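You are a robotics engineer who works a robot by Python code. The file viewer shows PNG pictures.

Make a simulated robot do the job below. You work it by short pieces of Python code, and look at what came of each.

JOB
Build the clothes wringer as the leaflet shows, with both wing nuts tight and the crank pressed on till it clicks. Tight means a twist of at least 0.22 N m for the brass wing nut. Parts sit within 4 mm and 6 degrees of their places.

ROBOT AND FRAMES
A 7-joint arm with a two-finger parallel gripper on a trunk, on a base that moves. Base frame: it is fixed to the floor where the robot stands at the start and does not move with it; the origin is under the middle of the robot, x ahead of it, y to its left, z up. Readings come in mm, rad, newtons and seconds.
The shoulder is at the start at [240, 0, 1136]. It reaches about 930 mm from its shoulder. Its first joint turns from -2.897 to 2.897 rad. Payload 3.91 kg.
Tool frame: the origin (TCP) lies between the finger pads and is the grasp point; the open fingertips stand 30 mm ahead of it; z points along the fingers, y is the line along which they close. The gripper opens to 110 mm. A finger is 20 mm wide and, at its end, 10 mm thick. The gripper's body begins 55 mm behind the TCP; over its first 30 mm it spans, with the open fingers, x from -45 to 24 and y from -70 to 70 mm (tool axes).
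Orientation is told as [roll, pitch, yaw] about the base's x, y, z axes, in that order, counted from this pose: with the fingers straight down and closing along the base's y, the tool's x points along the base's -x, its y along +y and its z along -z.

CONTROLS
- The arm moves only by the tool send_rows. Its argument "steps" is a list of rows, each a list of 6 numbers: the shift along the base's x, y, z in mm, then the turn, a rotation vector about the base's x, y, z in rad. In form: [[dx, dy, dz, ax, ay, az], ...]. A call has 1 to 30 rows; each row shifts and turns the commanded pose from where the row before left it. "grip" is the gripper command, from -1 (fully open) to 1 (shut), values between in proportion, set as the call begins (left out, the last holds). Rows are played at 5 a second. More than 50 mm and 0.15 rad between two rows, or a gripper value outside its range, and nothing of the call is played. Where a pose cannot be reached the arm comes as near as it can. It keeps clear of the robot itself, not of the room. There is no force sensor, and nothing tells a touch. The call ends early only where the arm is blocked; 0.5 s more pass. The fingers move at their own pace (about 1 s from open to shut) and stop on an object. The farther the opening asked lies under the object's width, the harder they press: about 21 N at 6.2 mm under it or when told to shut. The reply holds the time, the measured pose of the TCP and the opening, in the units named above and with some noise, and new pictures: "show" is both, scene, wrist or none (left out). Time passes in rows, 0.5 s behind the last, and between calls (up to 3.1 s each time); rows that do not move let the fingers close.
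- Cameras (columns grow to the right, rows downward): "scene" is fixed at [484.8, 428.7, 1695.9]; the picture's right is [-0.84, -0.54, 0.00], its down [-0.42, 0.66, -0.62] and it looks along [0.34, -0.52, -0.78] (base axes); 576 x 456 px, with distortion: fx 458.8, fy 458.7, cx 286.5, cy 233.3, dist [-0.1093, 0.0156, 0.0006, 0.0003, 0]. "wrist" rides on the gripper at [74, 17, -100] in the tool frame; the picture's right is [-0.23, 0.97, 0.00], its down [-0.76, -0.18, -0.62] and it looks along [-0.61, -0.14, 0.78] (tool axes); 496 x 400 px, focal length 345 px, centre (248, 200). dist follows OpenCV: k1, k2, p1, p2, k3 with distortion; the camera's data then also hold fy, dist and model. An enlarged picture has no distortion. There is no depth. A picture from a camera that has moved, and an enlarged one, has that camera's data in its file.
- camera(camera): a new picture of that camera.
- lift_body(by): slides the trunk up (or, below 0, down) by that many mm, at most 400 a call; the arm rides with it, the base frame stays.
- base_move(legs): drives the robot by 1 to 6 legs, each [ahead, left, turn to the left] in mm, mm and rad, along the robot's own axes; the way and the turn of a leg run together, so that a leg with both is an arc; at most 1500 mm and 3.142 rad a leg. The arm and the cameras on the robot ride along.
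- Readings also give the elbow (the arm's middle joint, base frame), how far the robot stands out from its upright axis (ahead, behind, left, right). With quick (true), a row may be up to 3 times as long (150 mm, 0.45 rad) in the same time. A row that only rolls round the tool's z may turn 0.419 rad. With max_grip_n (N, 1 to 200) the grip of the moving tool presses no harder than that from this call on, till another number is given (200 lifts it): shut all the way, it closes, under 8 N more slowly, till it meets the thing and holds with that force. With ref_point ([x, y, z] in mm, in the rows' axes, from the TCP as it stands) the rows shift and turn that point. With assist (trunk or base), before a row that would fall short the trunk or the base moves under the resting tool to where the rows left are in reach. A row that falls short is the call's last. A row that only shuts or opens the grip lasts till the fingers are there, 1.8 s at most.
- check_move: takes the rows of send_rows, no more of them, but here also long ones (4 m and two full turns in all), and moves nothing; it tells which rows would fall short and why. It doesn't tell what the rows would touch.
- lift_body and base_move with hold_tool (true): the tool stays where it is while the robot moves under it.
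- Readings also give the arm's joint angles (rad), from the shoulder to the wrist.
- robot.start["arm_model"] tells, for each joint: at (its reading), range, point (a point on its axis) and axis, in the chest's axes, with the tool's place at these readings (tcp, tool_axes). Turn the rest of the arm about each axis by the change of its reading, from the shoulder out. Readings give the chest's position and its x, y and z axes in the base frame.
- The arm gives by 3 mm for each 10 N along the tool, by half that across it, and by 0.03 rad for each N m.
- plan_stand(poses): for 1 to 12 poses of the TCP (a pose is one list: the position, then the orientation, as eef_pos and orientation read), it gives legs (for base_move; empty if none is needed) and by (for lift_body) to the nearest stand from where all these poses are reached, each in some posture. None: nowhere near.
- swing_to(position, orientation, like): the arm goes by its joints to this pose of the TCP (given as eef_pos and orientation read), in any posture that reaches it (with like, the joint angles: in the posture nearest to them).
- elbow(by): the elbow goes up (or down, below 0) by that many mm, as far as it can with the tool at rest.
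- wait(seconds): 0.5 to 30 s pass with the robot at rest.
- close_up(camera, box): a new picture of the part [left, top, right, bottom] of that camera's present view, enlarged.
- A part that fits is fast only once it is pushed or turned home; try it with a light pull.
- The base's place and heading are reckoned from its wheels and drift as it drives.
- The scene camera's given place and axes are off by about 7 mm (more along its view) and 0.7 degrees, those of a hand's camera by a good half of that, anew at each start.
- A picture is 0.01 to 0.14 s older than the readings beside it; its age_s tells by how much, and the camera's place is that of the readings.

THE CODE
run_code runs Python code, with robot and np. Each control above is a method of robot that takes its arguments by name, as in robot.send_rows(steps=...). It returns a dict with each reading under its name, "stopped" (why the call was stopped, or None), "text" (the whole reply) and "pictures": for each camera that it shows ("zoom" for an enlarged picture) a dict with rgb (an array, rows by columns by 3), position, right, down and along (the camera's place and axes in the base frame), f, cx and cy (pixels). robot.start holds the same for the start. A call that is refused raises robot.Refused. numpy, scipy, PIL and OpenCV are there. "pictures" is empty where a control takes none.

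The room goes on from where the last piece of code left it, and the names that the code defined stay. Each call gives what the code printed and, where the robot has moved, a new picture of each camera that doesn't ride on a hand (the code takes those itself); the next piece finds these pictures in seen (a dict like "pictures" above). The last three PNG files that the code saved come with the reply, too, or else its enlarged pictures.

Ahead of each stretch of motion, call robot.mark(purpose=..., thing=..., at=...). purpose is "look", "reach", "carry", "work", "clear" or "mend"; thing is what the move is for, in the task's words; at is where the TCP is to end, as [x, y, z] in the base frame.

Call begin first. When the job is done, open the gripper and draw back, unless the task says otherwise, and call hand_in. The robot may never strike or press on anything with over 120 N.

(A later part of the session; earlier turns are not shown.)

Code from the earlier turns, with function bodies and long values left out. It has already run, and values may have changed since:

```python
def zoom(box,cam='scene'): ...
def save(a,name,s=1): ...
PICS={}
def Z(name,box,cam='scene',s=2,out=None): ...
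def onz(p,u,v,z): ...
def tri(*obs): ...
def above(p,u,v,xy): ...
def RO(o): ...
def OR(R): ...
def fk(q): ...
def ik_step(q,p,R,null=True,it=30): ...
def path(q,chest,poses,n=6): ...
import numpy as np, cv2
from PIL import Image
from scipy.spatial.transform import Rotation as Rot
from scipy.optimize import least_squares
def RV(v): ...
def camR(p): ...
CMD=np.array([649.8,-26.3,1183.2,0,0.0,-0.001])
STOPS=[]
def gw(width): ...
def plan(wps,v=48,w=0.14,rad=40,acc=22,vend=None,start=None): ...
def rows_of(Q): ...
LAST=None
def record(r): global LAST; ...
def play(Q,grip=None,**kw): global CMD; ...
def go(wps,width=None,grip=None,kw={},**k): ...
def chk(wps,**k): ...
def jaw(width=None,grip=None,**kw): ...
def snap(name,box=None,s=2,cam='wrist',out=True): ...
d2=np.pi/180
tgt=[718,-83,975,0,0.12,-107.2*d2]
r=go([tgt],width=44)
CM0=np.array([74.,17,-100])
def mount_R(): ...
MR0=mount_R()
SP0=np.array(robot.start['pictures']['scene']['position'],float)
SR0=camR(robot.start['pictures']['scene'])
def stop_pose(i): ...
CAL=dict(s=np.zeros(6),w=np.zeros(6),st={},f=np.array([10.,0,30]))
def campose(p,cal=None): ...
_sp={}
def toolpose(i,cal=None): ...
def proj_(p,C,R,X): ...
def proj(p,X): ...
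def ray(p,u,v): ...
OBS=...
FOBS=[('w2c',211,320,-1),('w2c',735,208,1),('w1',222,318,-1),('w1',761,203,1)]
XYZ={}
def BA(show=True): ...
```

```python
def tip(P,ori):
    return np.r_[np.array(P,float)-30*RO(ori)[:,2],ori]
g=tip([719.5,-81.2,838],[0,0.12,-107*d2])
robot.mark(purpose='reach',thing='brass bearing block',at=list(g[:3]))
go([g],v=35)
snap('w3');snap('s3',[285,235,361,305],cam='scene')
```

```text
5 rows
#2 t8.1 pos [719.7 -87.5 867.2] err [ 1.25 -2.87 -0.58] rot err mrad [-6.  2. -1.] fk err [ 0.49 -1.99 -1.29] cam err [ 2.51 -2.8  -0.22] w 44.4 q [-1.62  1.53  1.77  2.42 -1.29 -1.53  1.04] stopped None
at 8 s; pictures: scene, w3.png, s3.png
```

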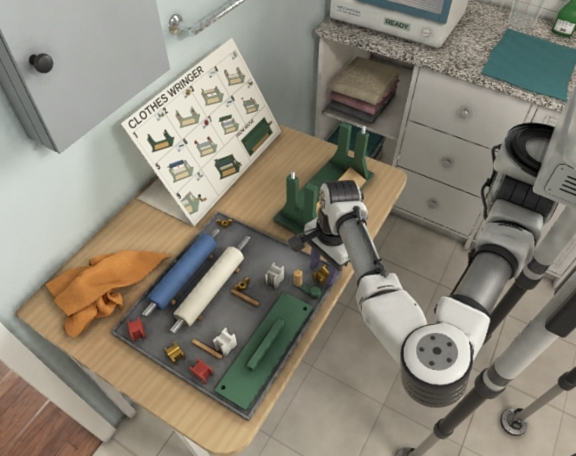

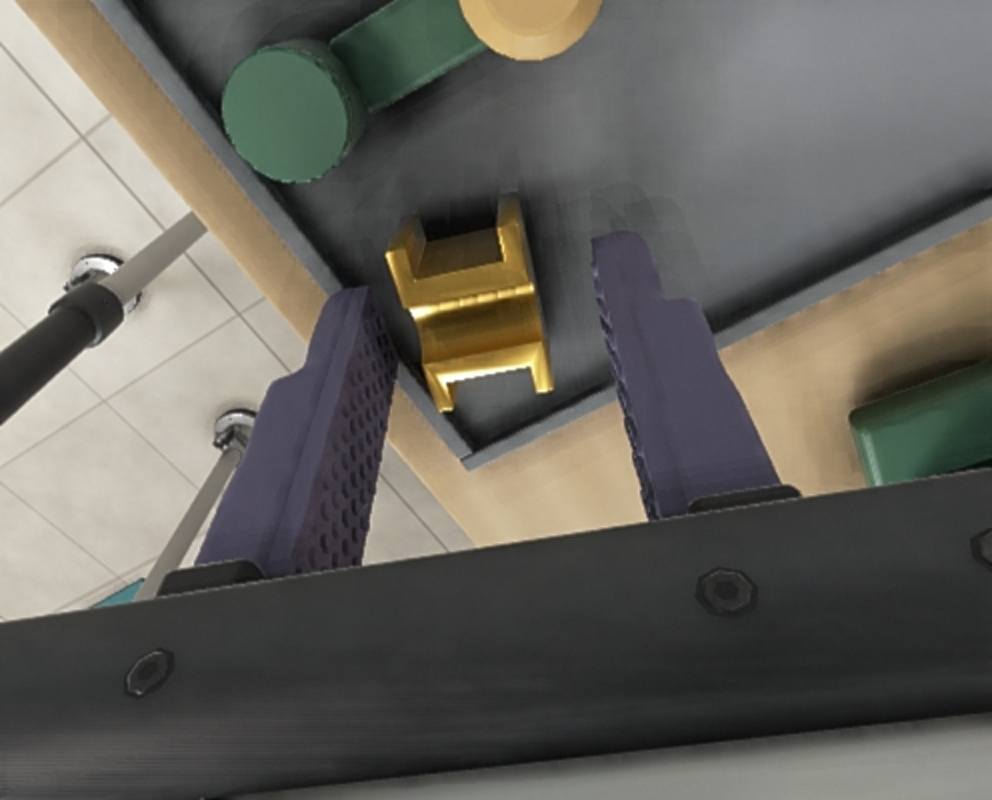

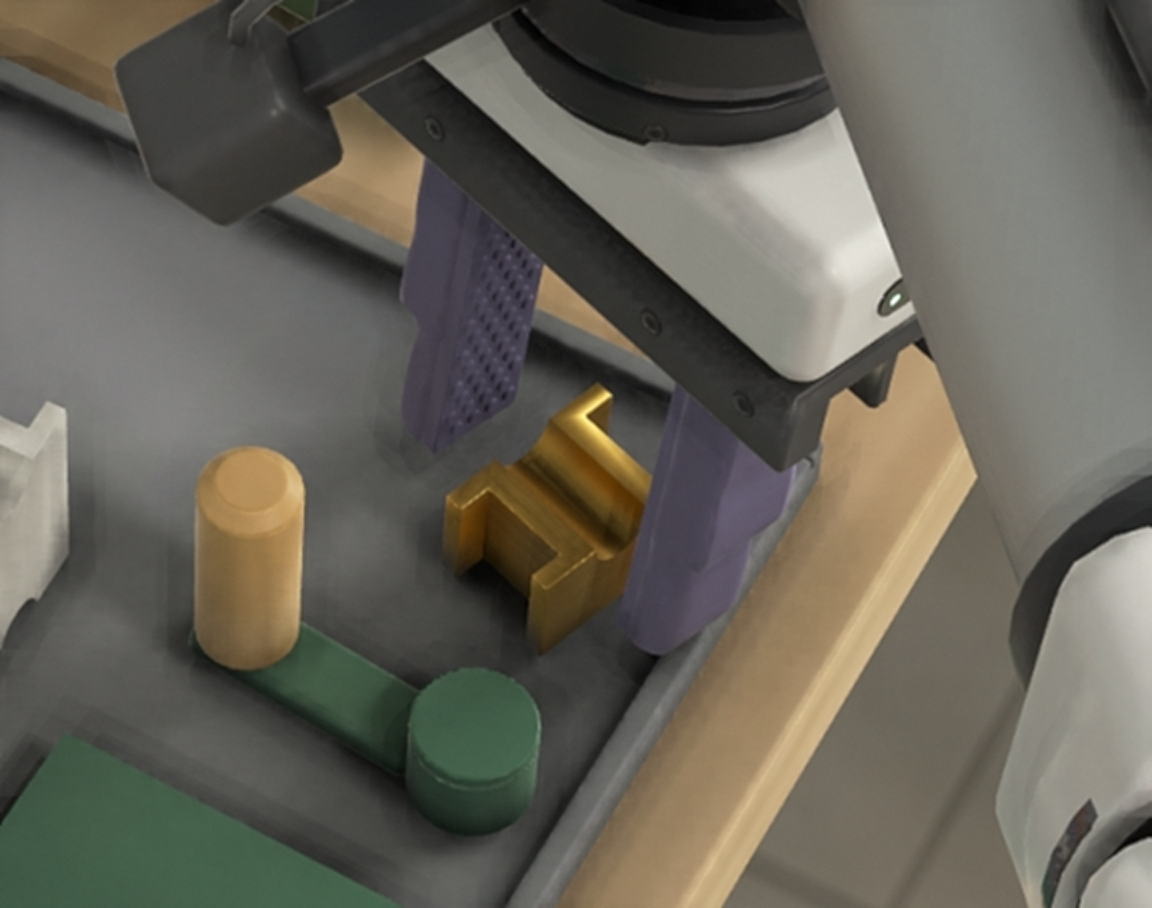

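```python
p=snap('w3a',[100,10,330,240]);print(p['position'],STOPS[-1]['cpos'],PICS['w3']['position'],p['age_s']);print(LAST['text'])
print(seen.keys(), {k:v for k,v in seen['scene'].items() if k!='rgb'})
```

```text
[755.2 -33.6 975.7] [755.2 -33.6 975.7] [755.2 -33.6 975.7] 0.092
t: 8.1
eef_pos: [719.7, -87.5, 867.2]
orientation: [0.0, 0.114, -1.869]
width: 44.4
joint angles: [-1.618, 1.527, 1.766, 2.421, -1.295, -1.531, 1.045]
elbow: [442.7, 128.1, 1111.3]
joints allow a turn about the tool's z of: [1.92, -4.189]
trunk travel left (down, up): [-650.0, 33.0]
robot x, y, heading: [186.4, -228.9, -0.001]
stands out: [594.0, 340.0, 429.0, 340.0]
chest position: [323.6, -232.1, 1133.1]
chest axes: [[1.0, -0.0013, 0.0], [0.0013, 1.0, 0.0], [0.0, 0.0, 1.0]]
dict_keys(['scene']) {'position': array([ 484.8,  428.7, 1695.9]), 'right': array([-0.84, -0.54,  0.  ]), 'down': array([-0.42,  0.66, -0.62]), 'along': array([ 0.34, -0.52, -0.78]), 'f': 458.8, 'cx': 286.5, 'cy': 233.3, 'fy': 458.7, 'dist': array([-0.11,  0.02,  0.  ,  0.  ,  0.  ]), 'model': 'radial', 'age_s': 0.08}
at 8 s; pictures: w3a.png
```

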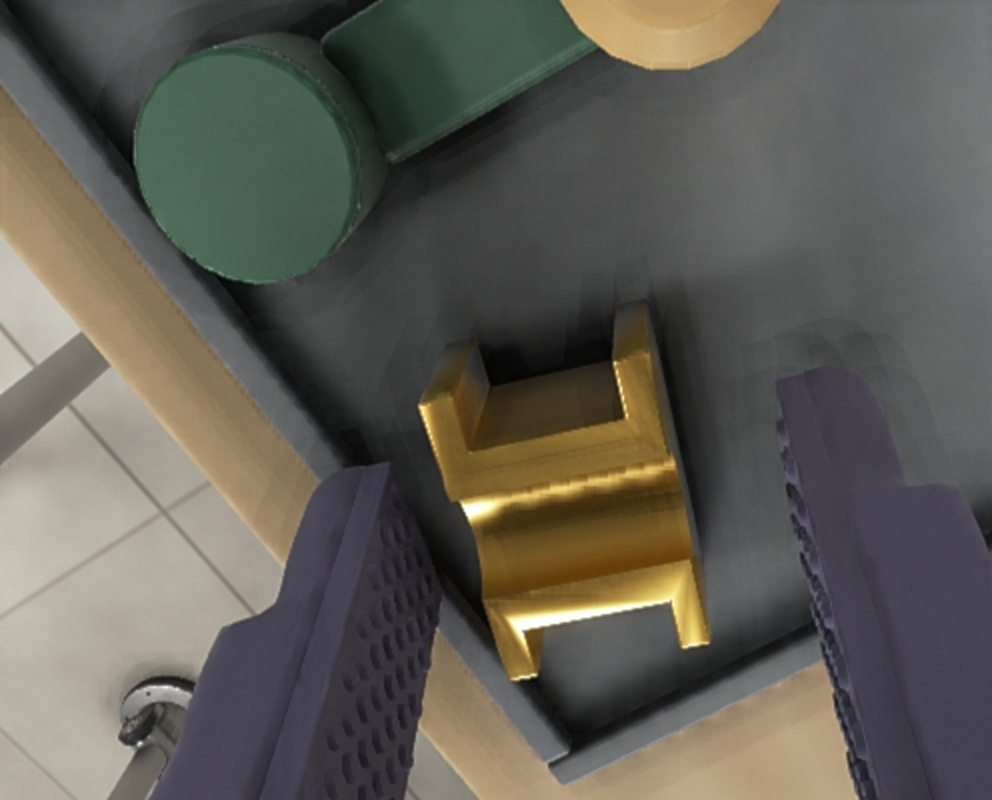

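```python
def add(pic,**k):
    for n,(u,v) in k.items(): OBS.setdefault(n,[]).append((pic,u,v))
add('w3a',trayc=(562,785),hub=(246,165),b1_mm=(513,682),b1_mp=(418,405),b1_pp=(652,349),b1_pm=(711,645))
BA()
robot.mark(purpose='reach',thing='brass bearing block',at=list(CMD[:3]))
jaw(grip=1)
snap('w4a',[100,10,330,240])
```

```text
big w0 hub [-0.45  4.14]
  finger w2c [-0.07 -0.01]
  finger w2c [-0.09  0.48]
  finger w1 [ 1.13 -0.78]
  finger w1 [ 0.63 -0.38]
cost 28.92531726521374 187
scene [-0.37  6.75  0.82  0.2   1.58  9.21] +- [2.76 3.3  2.95 2.9  3.2  3.14]
wrist [-0.92  0.55  2.99  2.06  6.29  2.46] +- [0.94 0.39 1.37 2.33 2.54 2.7 ] f [10.35  0.87 29.31]
-1 [-0.46 -1.19  0.47 -0.29 -0.    3.84]
0 [ 0.05 -0.15 -0.18  0.1   0.1  -0.39]
1 [-0.12 -0.14  0.3   0.01 -0.09  0.15]
2 [ 0.07  0.28 -0.17 -0.13 -0.02  0.12]
trayc [ 691.77 -122.94  832.76] [0.45 0.64 1.58]
hub [711.   -32.9  847.19] [0.4  0.55 1.51]
footo [ 786.71 -180.48  834.91] [0.62 1.06 2.02]
footi [ 785.52 -194.97  834.9 ] [0.66 1.11 2.04]
seamF [ 831.57 -182.74  835.94] [0.82 1.27 2.26]
seamR [ 855.9  -184.74  834.63] [0.96 1.39 2.39]
slotF [ 831.5  -181.84  873.42] [0.82 1.19 1.99]
slotR [ 856.34 -185.11  870.8 ] [1.04 1.32 2.23]
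kneeo [ 806.45 -182.07  889.89] [0.7  1.07 1.81]
kneei [ 805.4  -196.49  890.87] [0.72 1.07 1.77]
board [ 780.59 -202.6   838.74] [0.66 1.1  1.98]
studL [ 868.74 -193.76  990.12] [1.28 1.21 1.94]
LF_fo [ 806.06 -180.88  971.29] [1.12 1.18 2.14]
LF_fi [ 805.45 -196.53  970.5 ] [1.15 1.22 2.06]
hole1 [709.5   11.84 839.43] [0.58 0.62 1.86]
hole2 [754.12 242.26 838.65] [1.18 1.01 2.19]
handle [756.46 -35.49 880.26] [0.6  0.66 1.86]
pc1 [770.36   0.45 839.07] [0.65 0.71 1.93]
pc2 [699.22  -1.29 837.47] [0.57 0.62 1.88]
nutA [996.83 -87.16 840.06] [1.29 1.4  2.34]
b1_mm [702.63 -94.88 850.46] [0.41 0.62 1.55]
b1_mp [712.9  -60.3  850.83] [0.4  0.58 1.59]
b1_pp [737.03 -67.32 850.6 ] [0.37 0.62 1.67]
b1_pm [ 726.1  -101.66  851.33] [0.39 0.65 1.59]
#3 t9.2 pos [719.8 -87.9 867.3] err [ 1.35 -3.27 -0.48] rot err mrad [ 0.  4. -3.] fk err [ 0.77 -2.15 -0.69] cam err [ 2.31 -3.    0.58] w 25.1 q [-1.61  1.53  1.77  2.42 -1.29 -1.54  1.04] stopped None
at 9 s; pictures: scene, w4a.png
```

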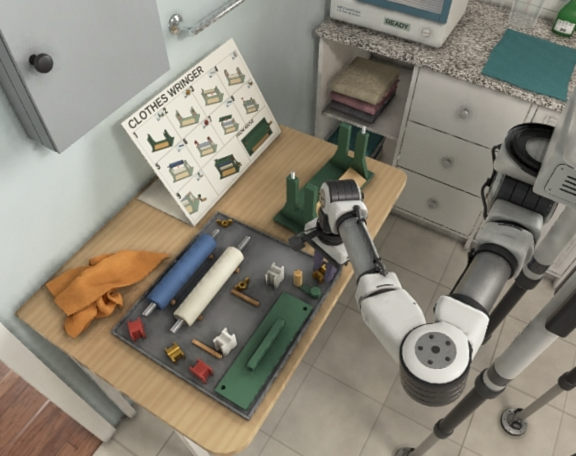

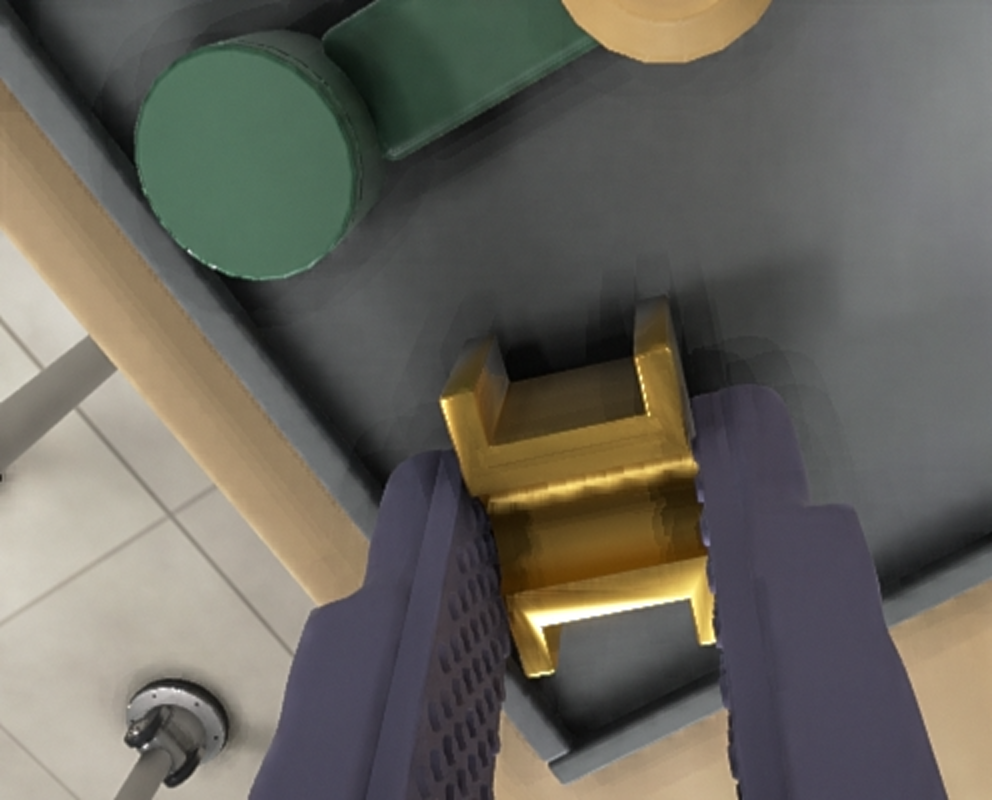

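```python
pts=np.array([onz('w4a',*q,850.7) for q in [(441,398),(675,345),(531,678)]]);print(pts)
cen=(pts[1]+pts[2])/2;P,R=toolpose(3);print(cen,R.T@(cen-P),R.T@(pts[1]-pts[0]),R.T@(pts[2]-pts[0]))
print('bottom',above('w4a',666,297,pts[1]),above('w4a',472,342,pts[0]))
zt=971
Lq=np.array([onz('s_fr1',*q,zt) for q in [(471,268),(586,323),(631,273),(524,219),(254,153),(360,207),(407,160),(302,105)]]);print(Lq,Lq.mean(0))
Rq_=np.array([onz('s_fr2',*q,zt) for q in [(417,128),(516,175),(555,138),(455,92),(619,223),(725,263),(762,227),(662,182)]]);print(Rq_,Rq_.mean(0))
d=Lq.mean(0)-Rq_.mean(0);print(np.linalg.norm(d),np.degrees(np.arctan2(-d[0],d[1])))
print(onz('s_fr1',332,77,990.1),onz('s_fr2',703,145,990.1))
```

```text
[[715.03 -61.51 850.7 ]
 [739.18 -68.77 850.7 ]
 [704.62 -95.95 850.7 ]]
[721.9  -82.36 850.7 ] [ 3.54  0.58 17.39] [ 0.21 25.22 -0.06] [-35.73   0.23  -4.27]
bottom [738.59 -68.49 832.34] [715.49 -62.16 830.05]
[[ 830.87 -181.53  971.  ]
 [ 805.87 -180.67  971.  ]
 [ 805.2  -196.04  971.  ]
 [ 829.   -197.61  971.  ]
 [ 880.86 -185.71  971.  ]
 [ 856.5  -184.13  971.  ]
 [ 855.5  -199.35  971.  ]
 [ 880.01 -201.41  971.  ]] [ 842.98 -190.81  971.  ]
[[ 866.79 -415.92  971.  ]
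 [ 841.7  -413.13  971.  ]
 [ 840.34 -428.45  971.  ]
 [ 865.62 -430.98  971.  ]
 [ 816.17 -410.54  971.  ]
 [ 791.69 -410.62  971.  ]
 [ 790.24 -425.16  971.  ]
 [ 814.53 -427.33  971.  ]] [ 828.39 -420.27  971.  ]
229.92225317871976 -3.6382008841241373
[ 868.8  -193.87  990.1 ] [ 804.   -419.82  990.1 ]
at 9 s; pictures: none, as the robot has not moved
```

```python
print([onz('w2a',*q,850.7) for q in [(413,393),(538,366),(451,565),(576,536)]])
FY=-3.6*d2
OT=np.array([3.5,0.2,17.4])
def place(Pobj,ori,ot=None):
    return np.r_[np.array(Pobj,float)-RO(ori)@(OT if ot is None else ot),ori]
oriL=[0,0.12,FY-np.pi]
t=place([843.3,-190.6,971+21+14],oriL);print(t)
robot.mark(purpose='carry',thing='brass bearing block',at=list(t[:3]))
w1_=CMD.copy();w1_[2]=960;w1_[5]-=0.1
w2_=np.array([785,-148,1045,0,0.12,-2.75])
go([w1_,w2_,t],rad=50)
snap('w5');snap('w5a',[150,70,340,270]);snap('s5',[265,140,341,220],cam='scene')
```

```text
[array([715.41, -67.76, 850.7 ]), array([730.98, -72.89, 850.7 ]), array([708.08, -89.58, 850.7 ]), array([724.68, -94.53, 850.7 ])]
[ 837.77 -190.05 1022.86    0.      0.12   -3.2 ]
13 rows
#4 t12.3 pos [ 837.  -191.2 1023.4] err [-0.77 -1.15  0.54] rot err mrad [ 2.  4. -2.] fk err [-1.17 -1.2   0.85] cam err [ 0.03 -1.62  2.3 ] w 0.2 q [-1.19  1.64  1.35  2.16 -1.66 -1.65  2.23] stopped None
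at 12 s; pictures: scene, w5.png, w5a.png, s5.png
```

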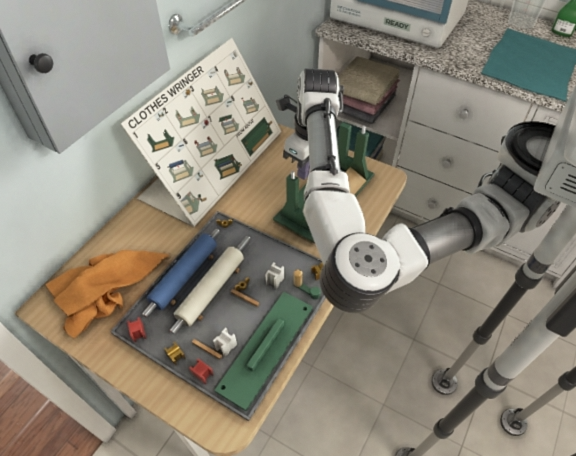

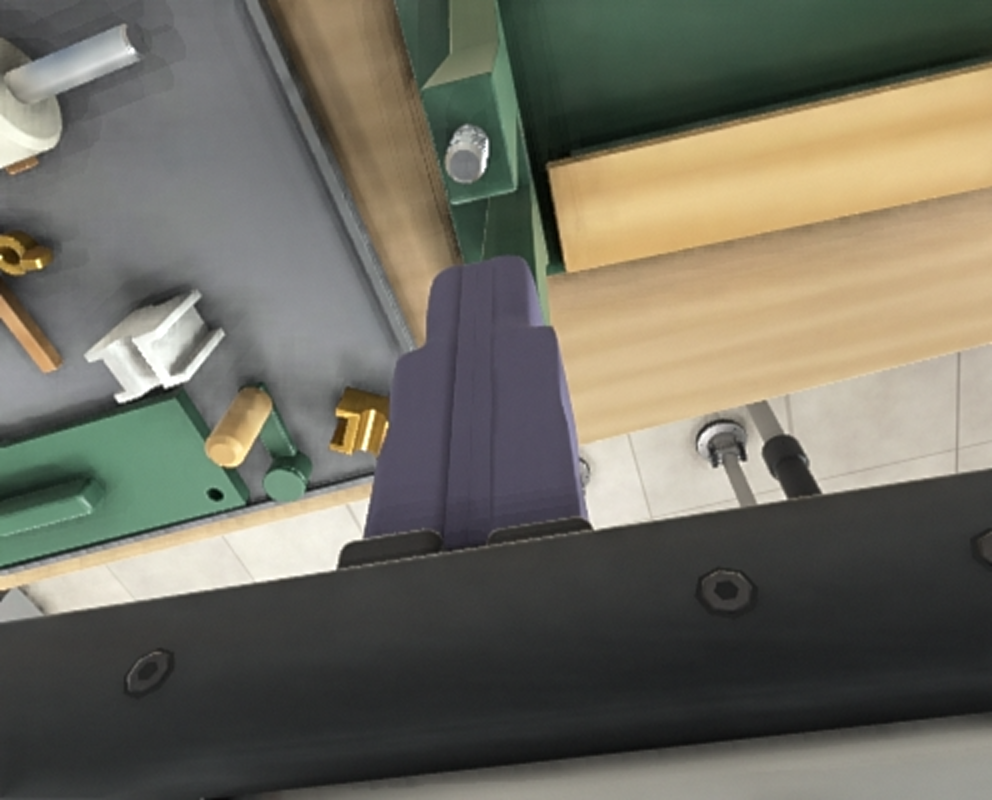

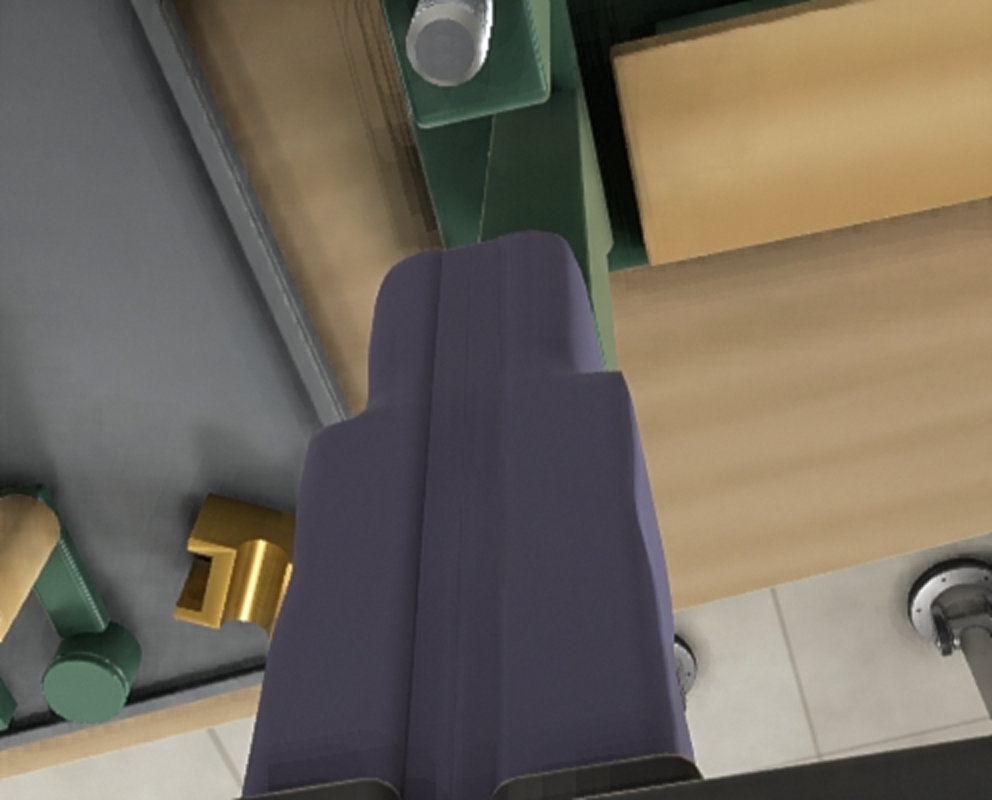

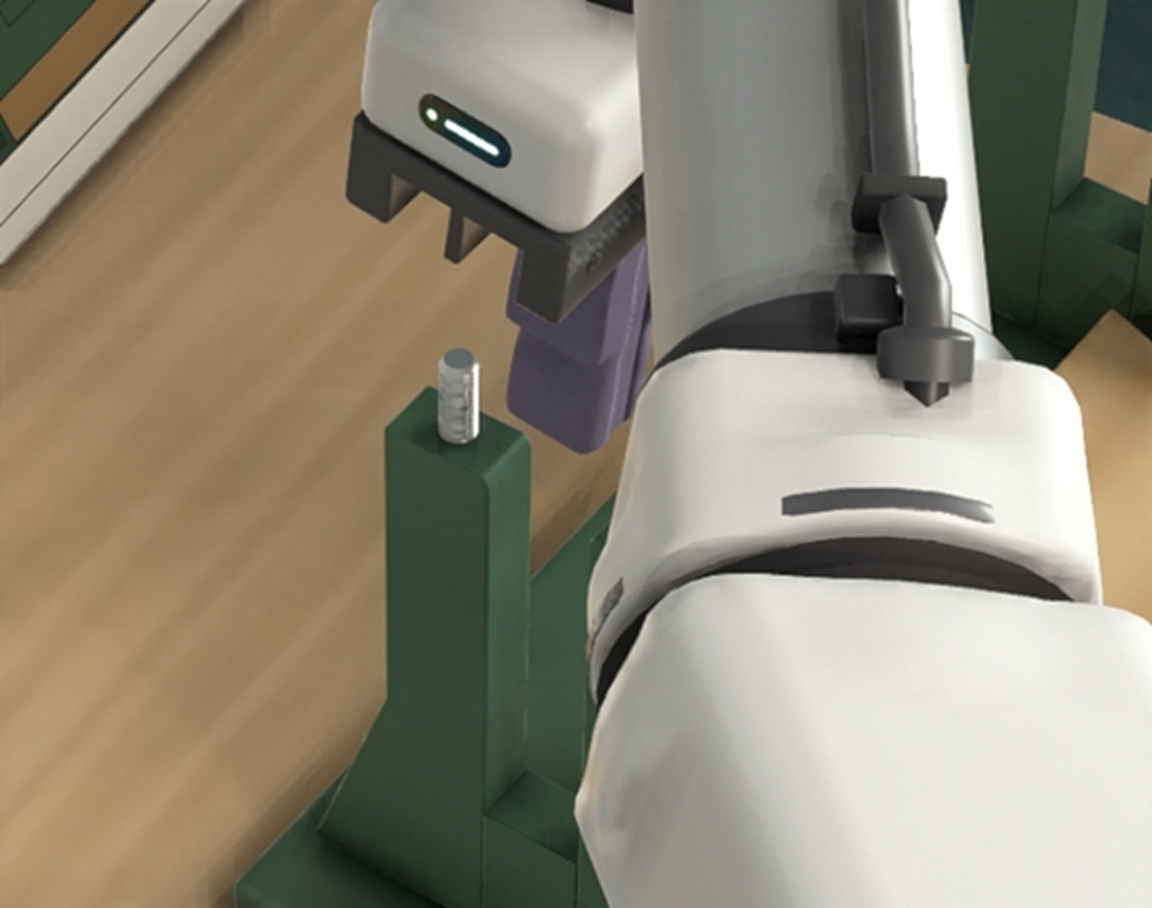

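```python
snap('w5b',[85,160,235,280]);snap('w5c',[190,0,320,150]);snap('w5d',[0,100,150,260])
```

```text
at 12 s; pictures: w5b.png, w5c.png, w5d.png
```

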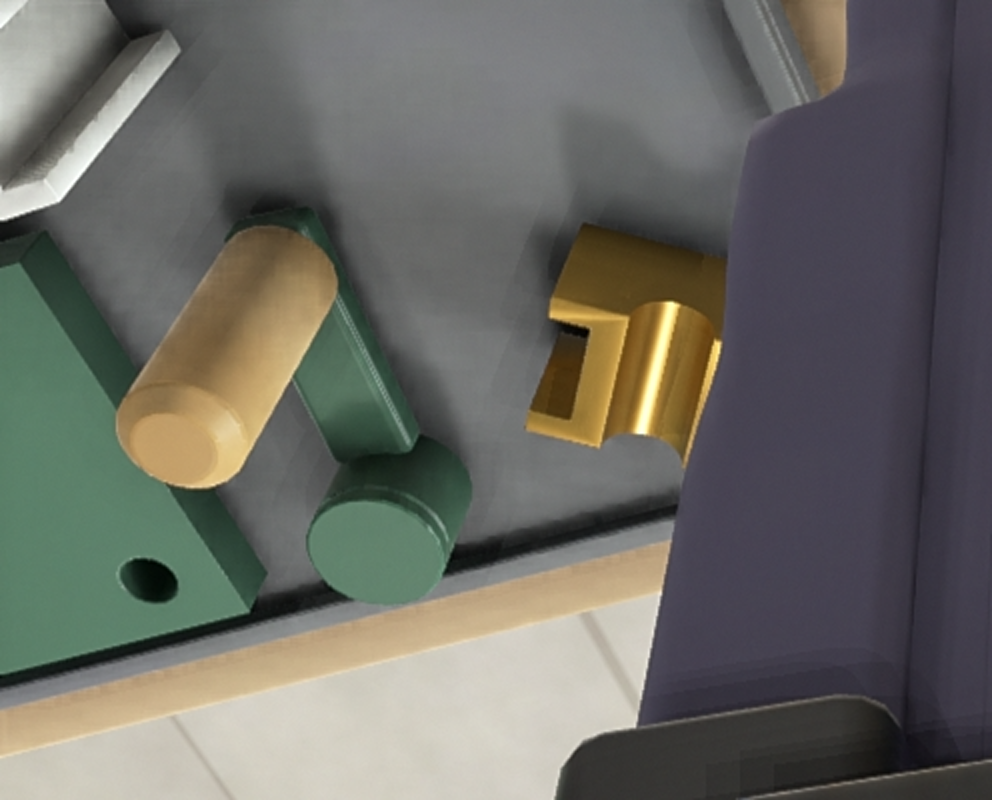

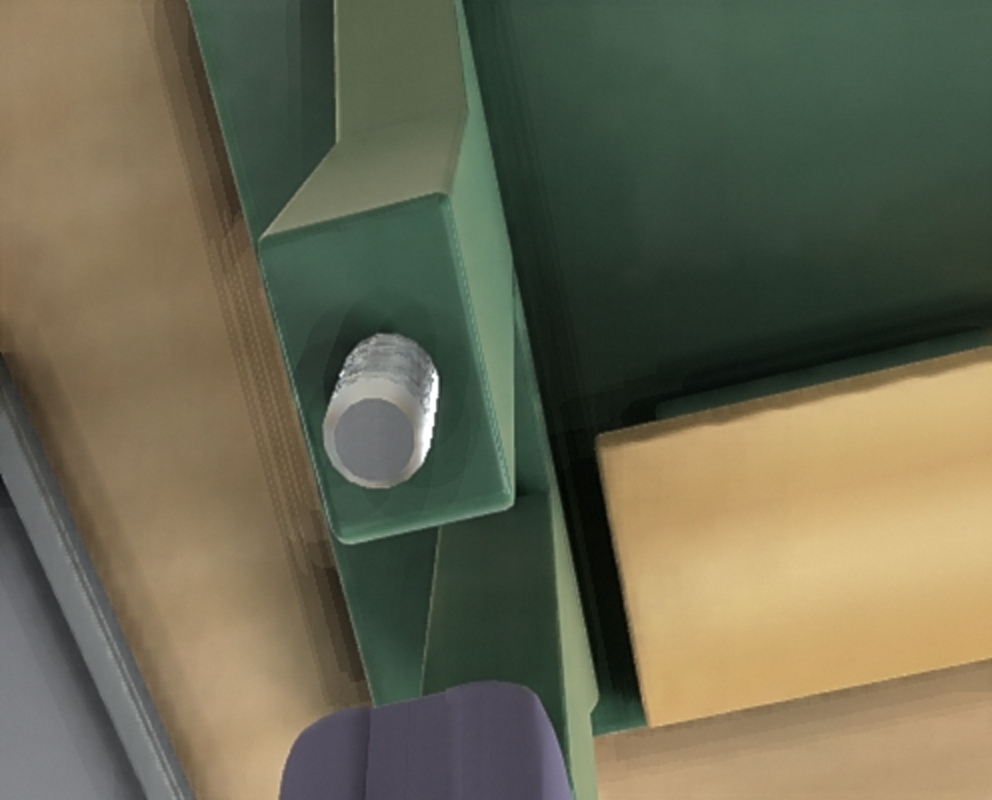

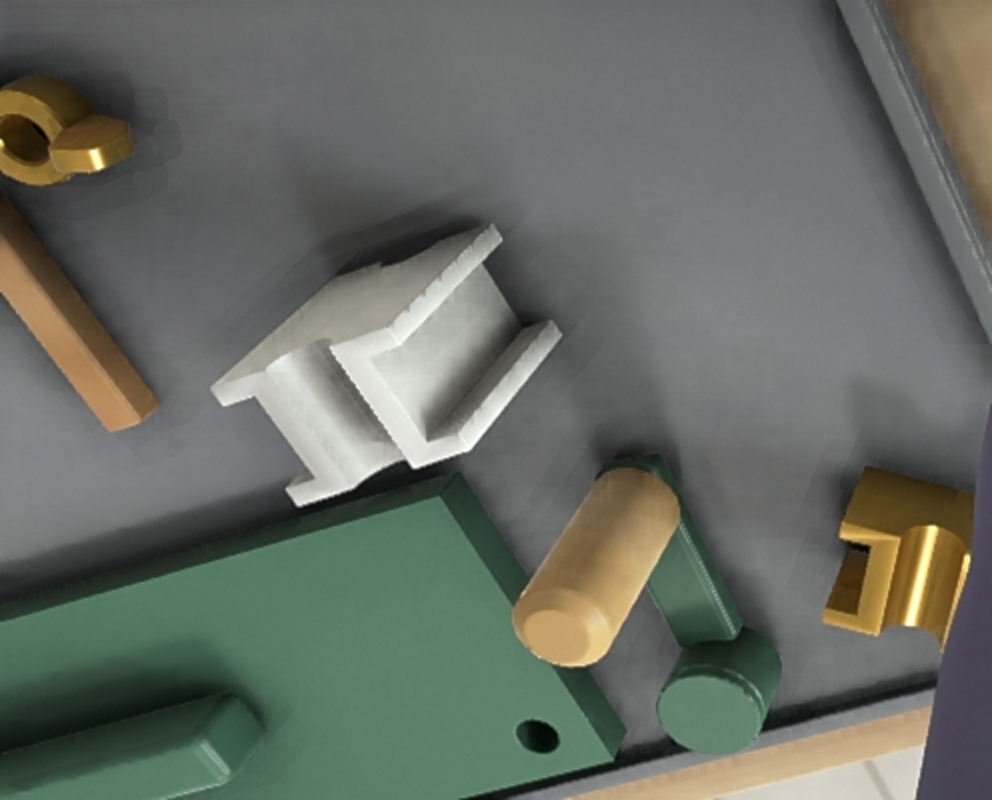

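```python
add('w5b',hub=(377,552),hole1=(148,580),handle=(173,449),pc2=(249,613),pc1=(21,263))
add('w5c',studL=(374,437),board=(648,726),kneei=(599,700))
add('w5c',LR_ro=(258,241),LR_ri=(446,191),LR_fo=(340,546),LR_fi=(515,506))
add('s_fr1',LR_ro=(254,153),LR_ri=(302,105),LR_fo=(360,207),LR_fi=(407,160))
add('w1b',LR_fo=(283,678),LR_fi=(220,684),LR_ro=(315,743))
FOBS_=list(FOBS)
BA()
pts=np.array([onz('w5b',*q,XYZ['b1_mp'][2]) for q in [(550,317),(526,429),(600,447),(627,318)]]);print(pts)
snap('s5b',[295,245,345,295],cam='scene')
```

```text
big w0 hub [-0.72  3.97]
  big w1b kneei [-3.59 -0.46]
  big w1b LR_fo [-1.71 -5.28]
  big w1b LR_fi [-2.76 -3.66]
  finger w2c [0.59 0.67]
  finger w2c [-0.22 -0.26]
  finger w1 [1.08 0.02]
  finger w1 [ 1.41 -1.39]
cost 51.536375025064096 231
scene [ 2.53  4.91  4.31 -4.14  3.64 10.89] +- [2.32 2.61 2.73 2.65 2.44 1.99]
wrist [-1.98  0.68  3.33  4.64  3.64  4.51] +- [0.69 0.3  1.36 1.7  1.48 2.06] f [ 9.95  0.76 29.28]
-1 [ 0.2  -1.06  0.98 -0.37 -0.1   4.95]
0 [-0.02 -0.24 -0.    0.13 -0.03 -1.48]
1 [-0.13 -0.37  0.46 -0.1   0.08  0.76]
2 [ 0.    0.3  -0.12 -0.11 -0.    0.22]
4 [ 0.13  0.29 -0.5  -0.25 -0.37 -0.22]
trayc [ 691.24 -123.49  831.93] [0.33 0.46 1.57]
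hub [710.74 -33.42 846.85] [0.34 0.41 1.51]
footo [ 786.27 -181.67  833.36] [0.51 0.83 1.96]
footi [ 785.04 -196.23  833.28] [0.54 0.89 1.99]
seamF [ 831.41 -184.32  833.91] [0.73 1.03 2.17]
seamR [ 855.92 -186.51  832.4 ] [0.88 1.13 2.3 ]
slotF [ 831.23 -183.26  871.92] [0.71 0.98 1.96]
slotR [ 856.27 -186.75  868.94] [0.95 1.09 2.17]
kneeo [ 806.   -183.2   888.82] [0.58 0.88 1.8 ]
kneei [ 805.75 -199.52  887.52] [0.45 0.42 1.52]
board [ 780.08 -203.67  837.32] [0.43 0.42 1.6 ]
studL [ 868.31 -194.51  989.78] [0.56 0.47 1.49]
LF_fo [ 805.72 -181.93  970.63] [0.86 0.98 1.94]
LF_fi [ 805.13 -197.72  969.65] [0.89 1.04 1.94]
hole1 [709.63  11.27 838.5 ] [0.42 0.46 1.56]
hole2 [755.22 241.8  837.21] [0.96 0.87 1.95]
handle [756.26 -35.93 880.22] [0.37 0.43 1.5 ]
pc1 [770.36  -0.4  838.07] [0.41 0.47 1.55]
pc2 [698.7   -1.42 838.16] [0.4  0.47 1.56]
nutA [997.68 -89.21 837.45] [1.17 1.02 2.12]
b1_mm [702.21 -95.4  849.8 ] [0.32 0.44 1.55]
b1_mp [712.6  -60.83 850.27] [0.33 0.42 1.59]
b1_pp [736.7  -67.95 849.94] [0.31 0.43 1.65]
b1_pm [ 725.67 -102.28  850.61] [0.3  0.45 1.57]
LR_ro [ 881.21 -187.67  969.41] [0.56 0.48 1.49]
LR_ri [ 880.39 -203.06  969.59] [0.58 0.49 1.54]
LR_fo [ 856.61 -186.11  970.06] [0.54 0.46 1.52]
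LR_fi [ 855.59 -201.45  969.92] [0.55 0.46 1.53]
[[745.74 -79.85 850.27]
 [728.09 -68.11 850.27]
 [721.9  -77.59 850.27]
 [742.47 -90.67 850.27]]
at 12 s; pictures: s5b.png
```

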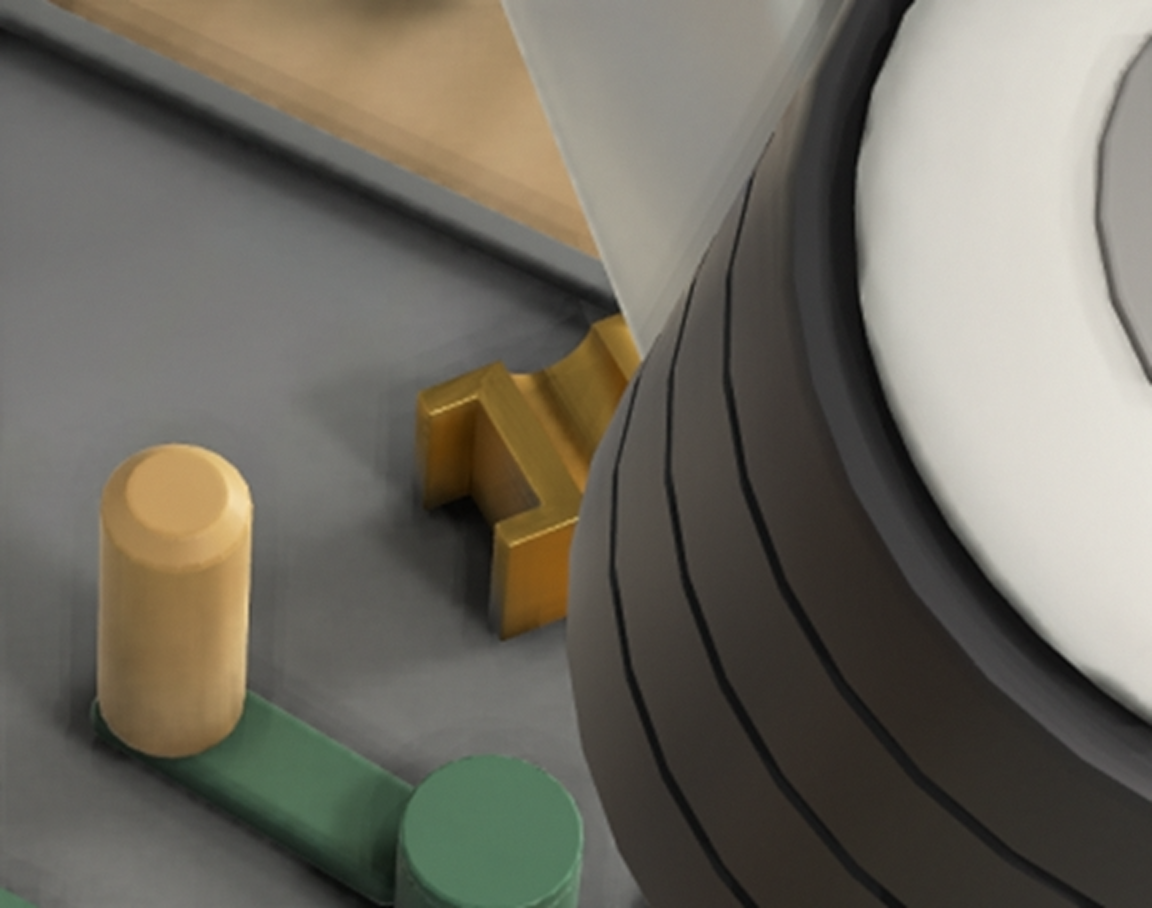

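```python
def overlay(name,segs,out,col=(255,0,0),crop=None,pts=None):
    p=PICS[name];s=p['s'];a=cv2.resize(p['rgb'],None,fx=s,fy=s,interpolation=cv2.INTER_CUBIC)
    for sg in segs:
        q=proj(p,np.array(sg,float))-0.5
        cv2.polylines(a,[np.round(q*16).astype(np.int32)],False,col,1,cv2.LINE_AA,4)
    Image.fromarray(a).save(out)
def box(c,h,R=np.eye(3)):
    c=np.array(c,float);V=lambda *s:c+R@(np.array(s)*h)
    S=[[V(-1,-1,z),V(1,-1,z),V(1,1,z),V(-1,1,z),V(-1,-1,z)] for z in (-1,1)]
    return S+[[V(x,y,-1),V(x,y,1)] for x in (-1,1) for y in (-1,1)]
def fingers(i):
    P,R=toolpose(i);wd=STOPS[i]['width']
    return sum([box(P+R@[0,sg*(wd/2+5),15],[10,5,15],R) for sg in (-1,1)],[])+box(P+R@[0,0,-70],[24,70,15],R)
overlay('s3',fingers(2),'a.png');overlay('s5',fingers(4),'b.png');overlay('w4a',fingers(3),'c.png')
```

```text
at 12 s; pictures: a.png, b.png, c.png
```

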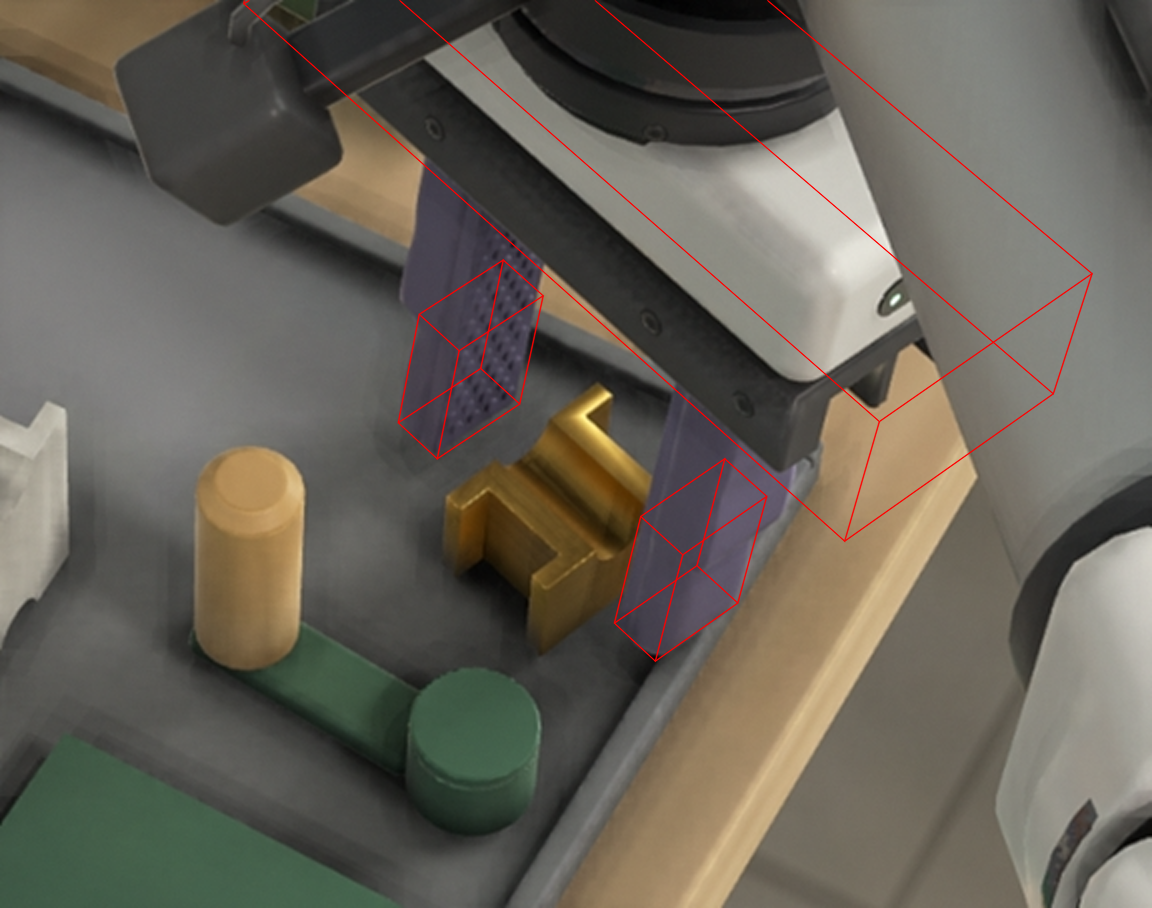

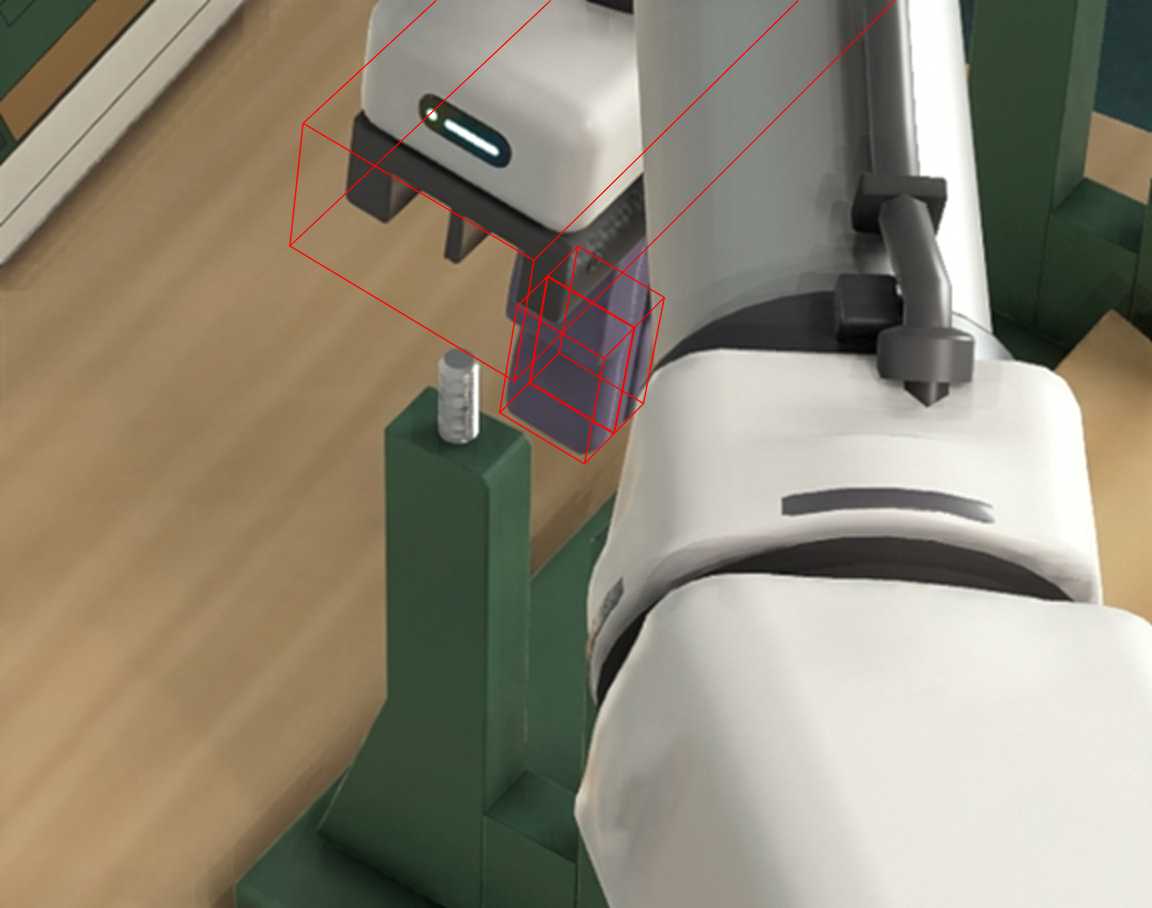

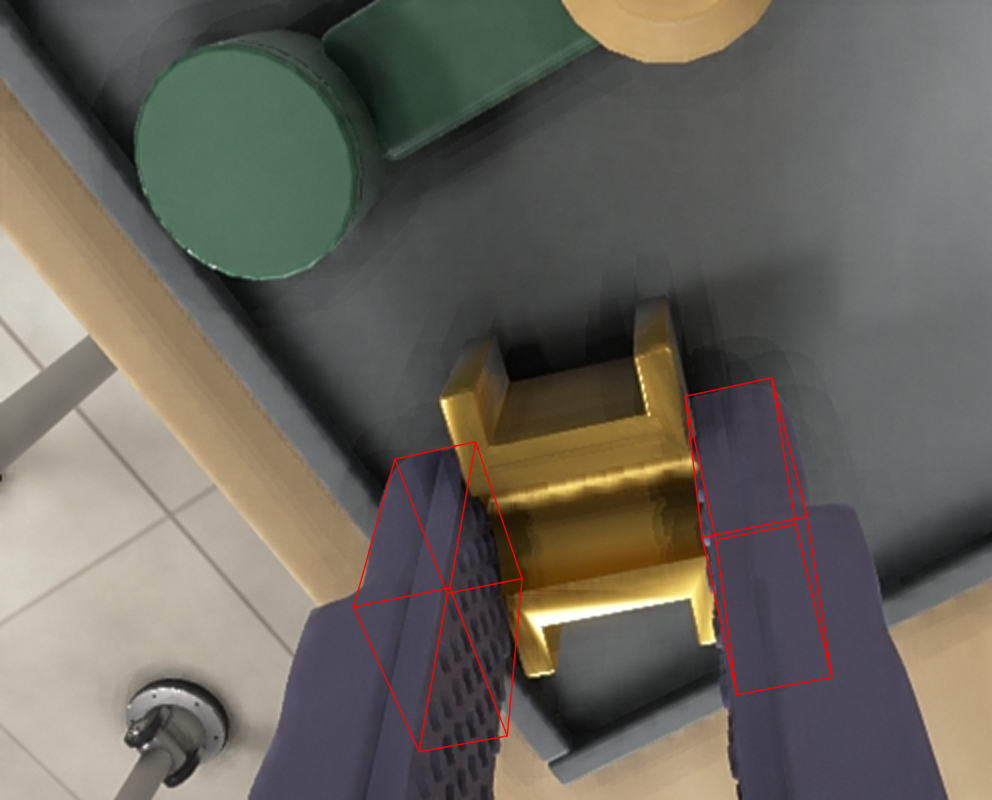

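```python
print('floor',above('w5b',46,230,XYZ['pc1']),above('w5b',267,577,XYZ['pc2']))
a=onz('w5b',551,298,850.2);b=onz('w5b',526,429,850.2);print(a,b,onz('s5b',421,395,850.2),onz('s5b',509,545,850.2),above('w5b',584,224,a))
u=(a-b)/np.linalg.norm(a-b);c=(a+b)/2+18*np.array([u[1],-u[0],0]);ang=np.arctan2(u[1],u[0]);print(c,ang/d2)
t=tip([c[0],c[1],868],[0,0.12,ang-np.pi/2])
robot.mark(purpose='mend',thing='brass bearing block',at=list(t[:3]))
go([np.r_[t[0]+25,t[1]-20,1015,0,0.12,-2.4],np.r_[t[:2],950,t[3:]],t],width=37,rad=45)
snap('w6a',[140,20,340,230])
```

```text
floor [770.38  -0.39 828.48] [698.68  -1.43 828.99]
[748.71 -81.3  850.2 ] [728.05 -68.07 850.2 ] [748.08 -81.3  850.2 ] [727.95 -67.95 850.2 ] [748.44 -81.61 828.88]
[728.68 -89.84 850.2 ] -32.6292821649672
11 rows
#5 t14.9 pos [727.3 -94.2 895.6] err [ 0.56 -1.33 -2.18] rot err mrad [-1.  2. -1.] fk err [ 0.13 -1.69 -0.84] cam err [ 1.58 -2.26 -0.02] w 36.6 q [-1.61  1.54  1.69  2.44 -1.35 -1.55  1.3 ] stopped None
at 15 s; pictures: scene, w6a.png
```

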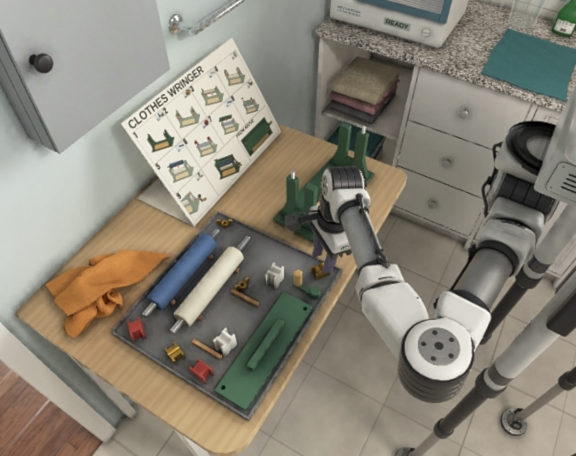

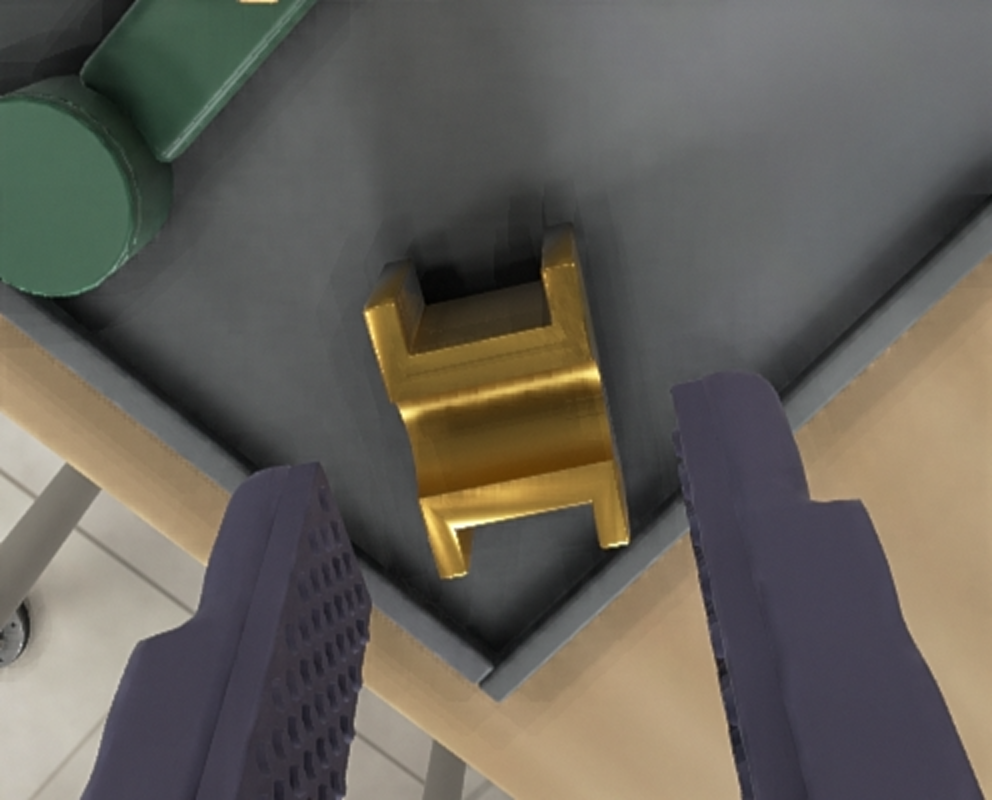

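```python
pts=np.array([onz('w6a',*q,850.2) for q in [(364,308),(578,263),(629,544),(443,579)]]);print(pts,pts.mean(0))
c=pts.mean(0);u=pts[1]-pts[0]+pts[2]-pts[3];v=pts[0]-pts[3]+pts[1]-pts[2]
ang=(np.arctan2(u[1],u[0])+np.arctan2(v[1],v[0])-np.pi/2)/2;print(ang/d2)
def err():
    P,R=toolpose(len(STOPS)-1); return P-CMD[:3]
g=tip([c[0],c[1],831.0],[0,0.12,ang-np.pi/2]);print(g,err())
g[:2]-=err()[:2];g[2]+=0.5
robot.mark(purpose='mend',thing='brass bearing block',at=list(g[:3]))
go([g],v=16,acc=10)
jaw(grip=1)
snap('w7a',[140,20,340,260])
```

```text
[[ 728.92  -67.34  850.2 ]
 [ 749.71  -81.26  850.2 ]
 [ 729.77 -110.62  850.2 ]
 [ 709.51  -97.26  850.2 ]] [729.48 -89.12 850.2 ]
-33.59301062260836
[727.49 -92.11 860.78   0.     0.12  -2.16] [ 0.67 -1.68 -1.28]
4 rows
#6 t16.0 pos [726.7 -92.2 860.7] err [-0.12 -1.76 -0.58] rot err mrad [-0.  1.  3.] fk err [-0.35 -2.06  0.06] cam err [ 0.99 -1.88  1.08] w 36.6 q [-1.61  1.5   1.79  2.42 -1.24 -1.51  1.32] stopped None
#7 t16.8 pos [726.7 -92.2 860.8] err [-0.12 -1.76 -0.48] rot err mrad [-1. -0.  1.] fk err [-0.32 -2.16  0.1 ] cam err [ 0.89 -1.88  1.18] w 25.0 q [-1.61  1.5   1.79  2.42 -1.24 -1.51  1.32] stopped None
at 17 s; pictures: scene, w7a.png
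```

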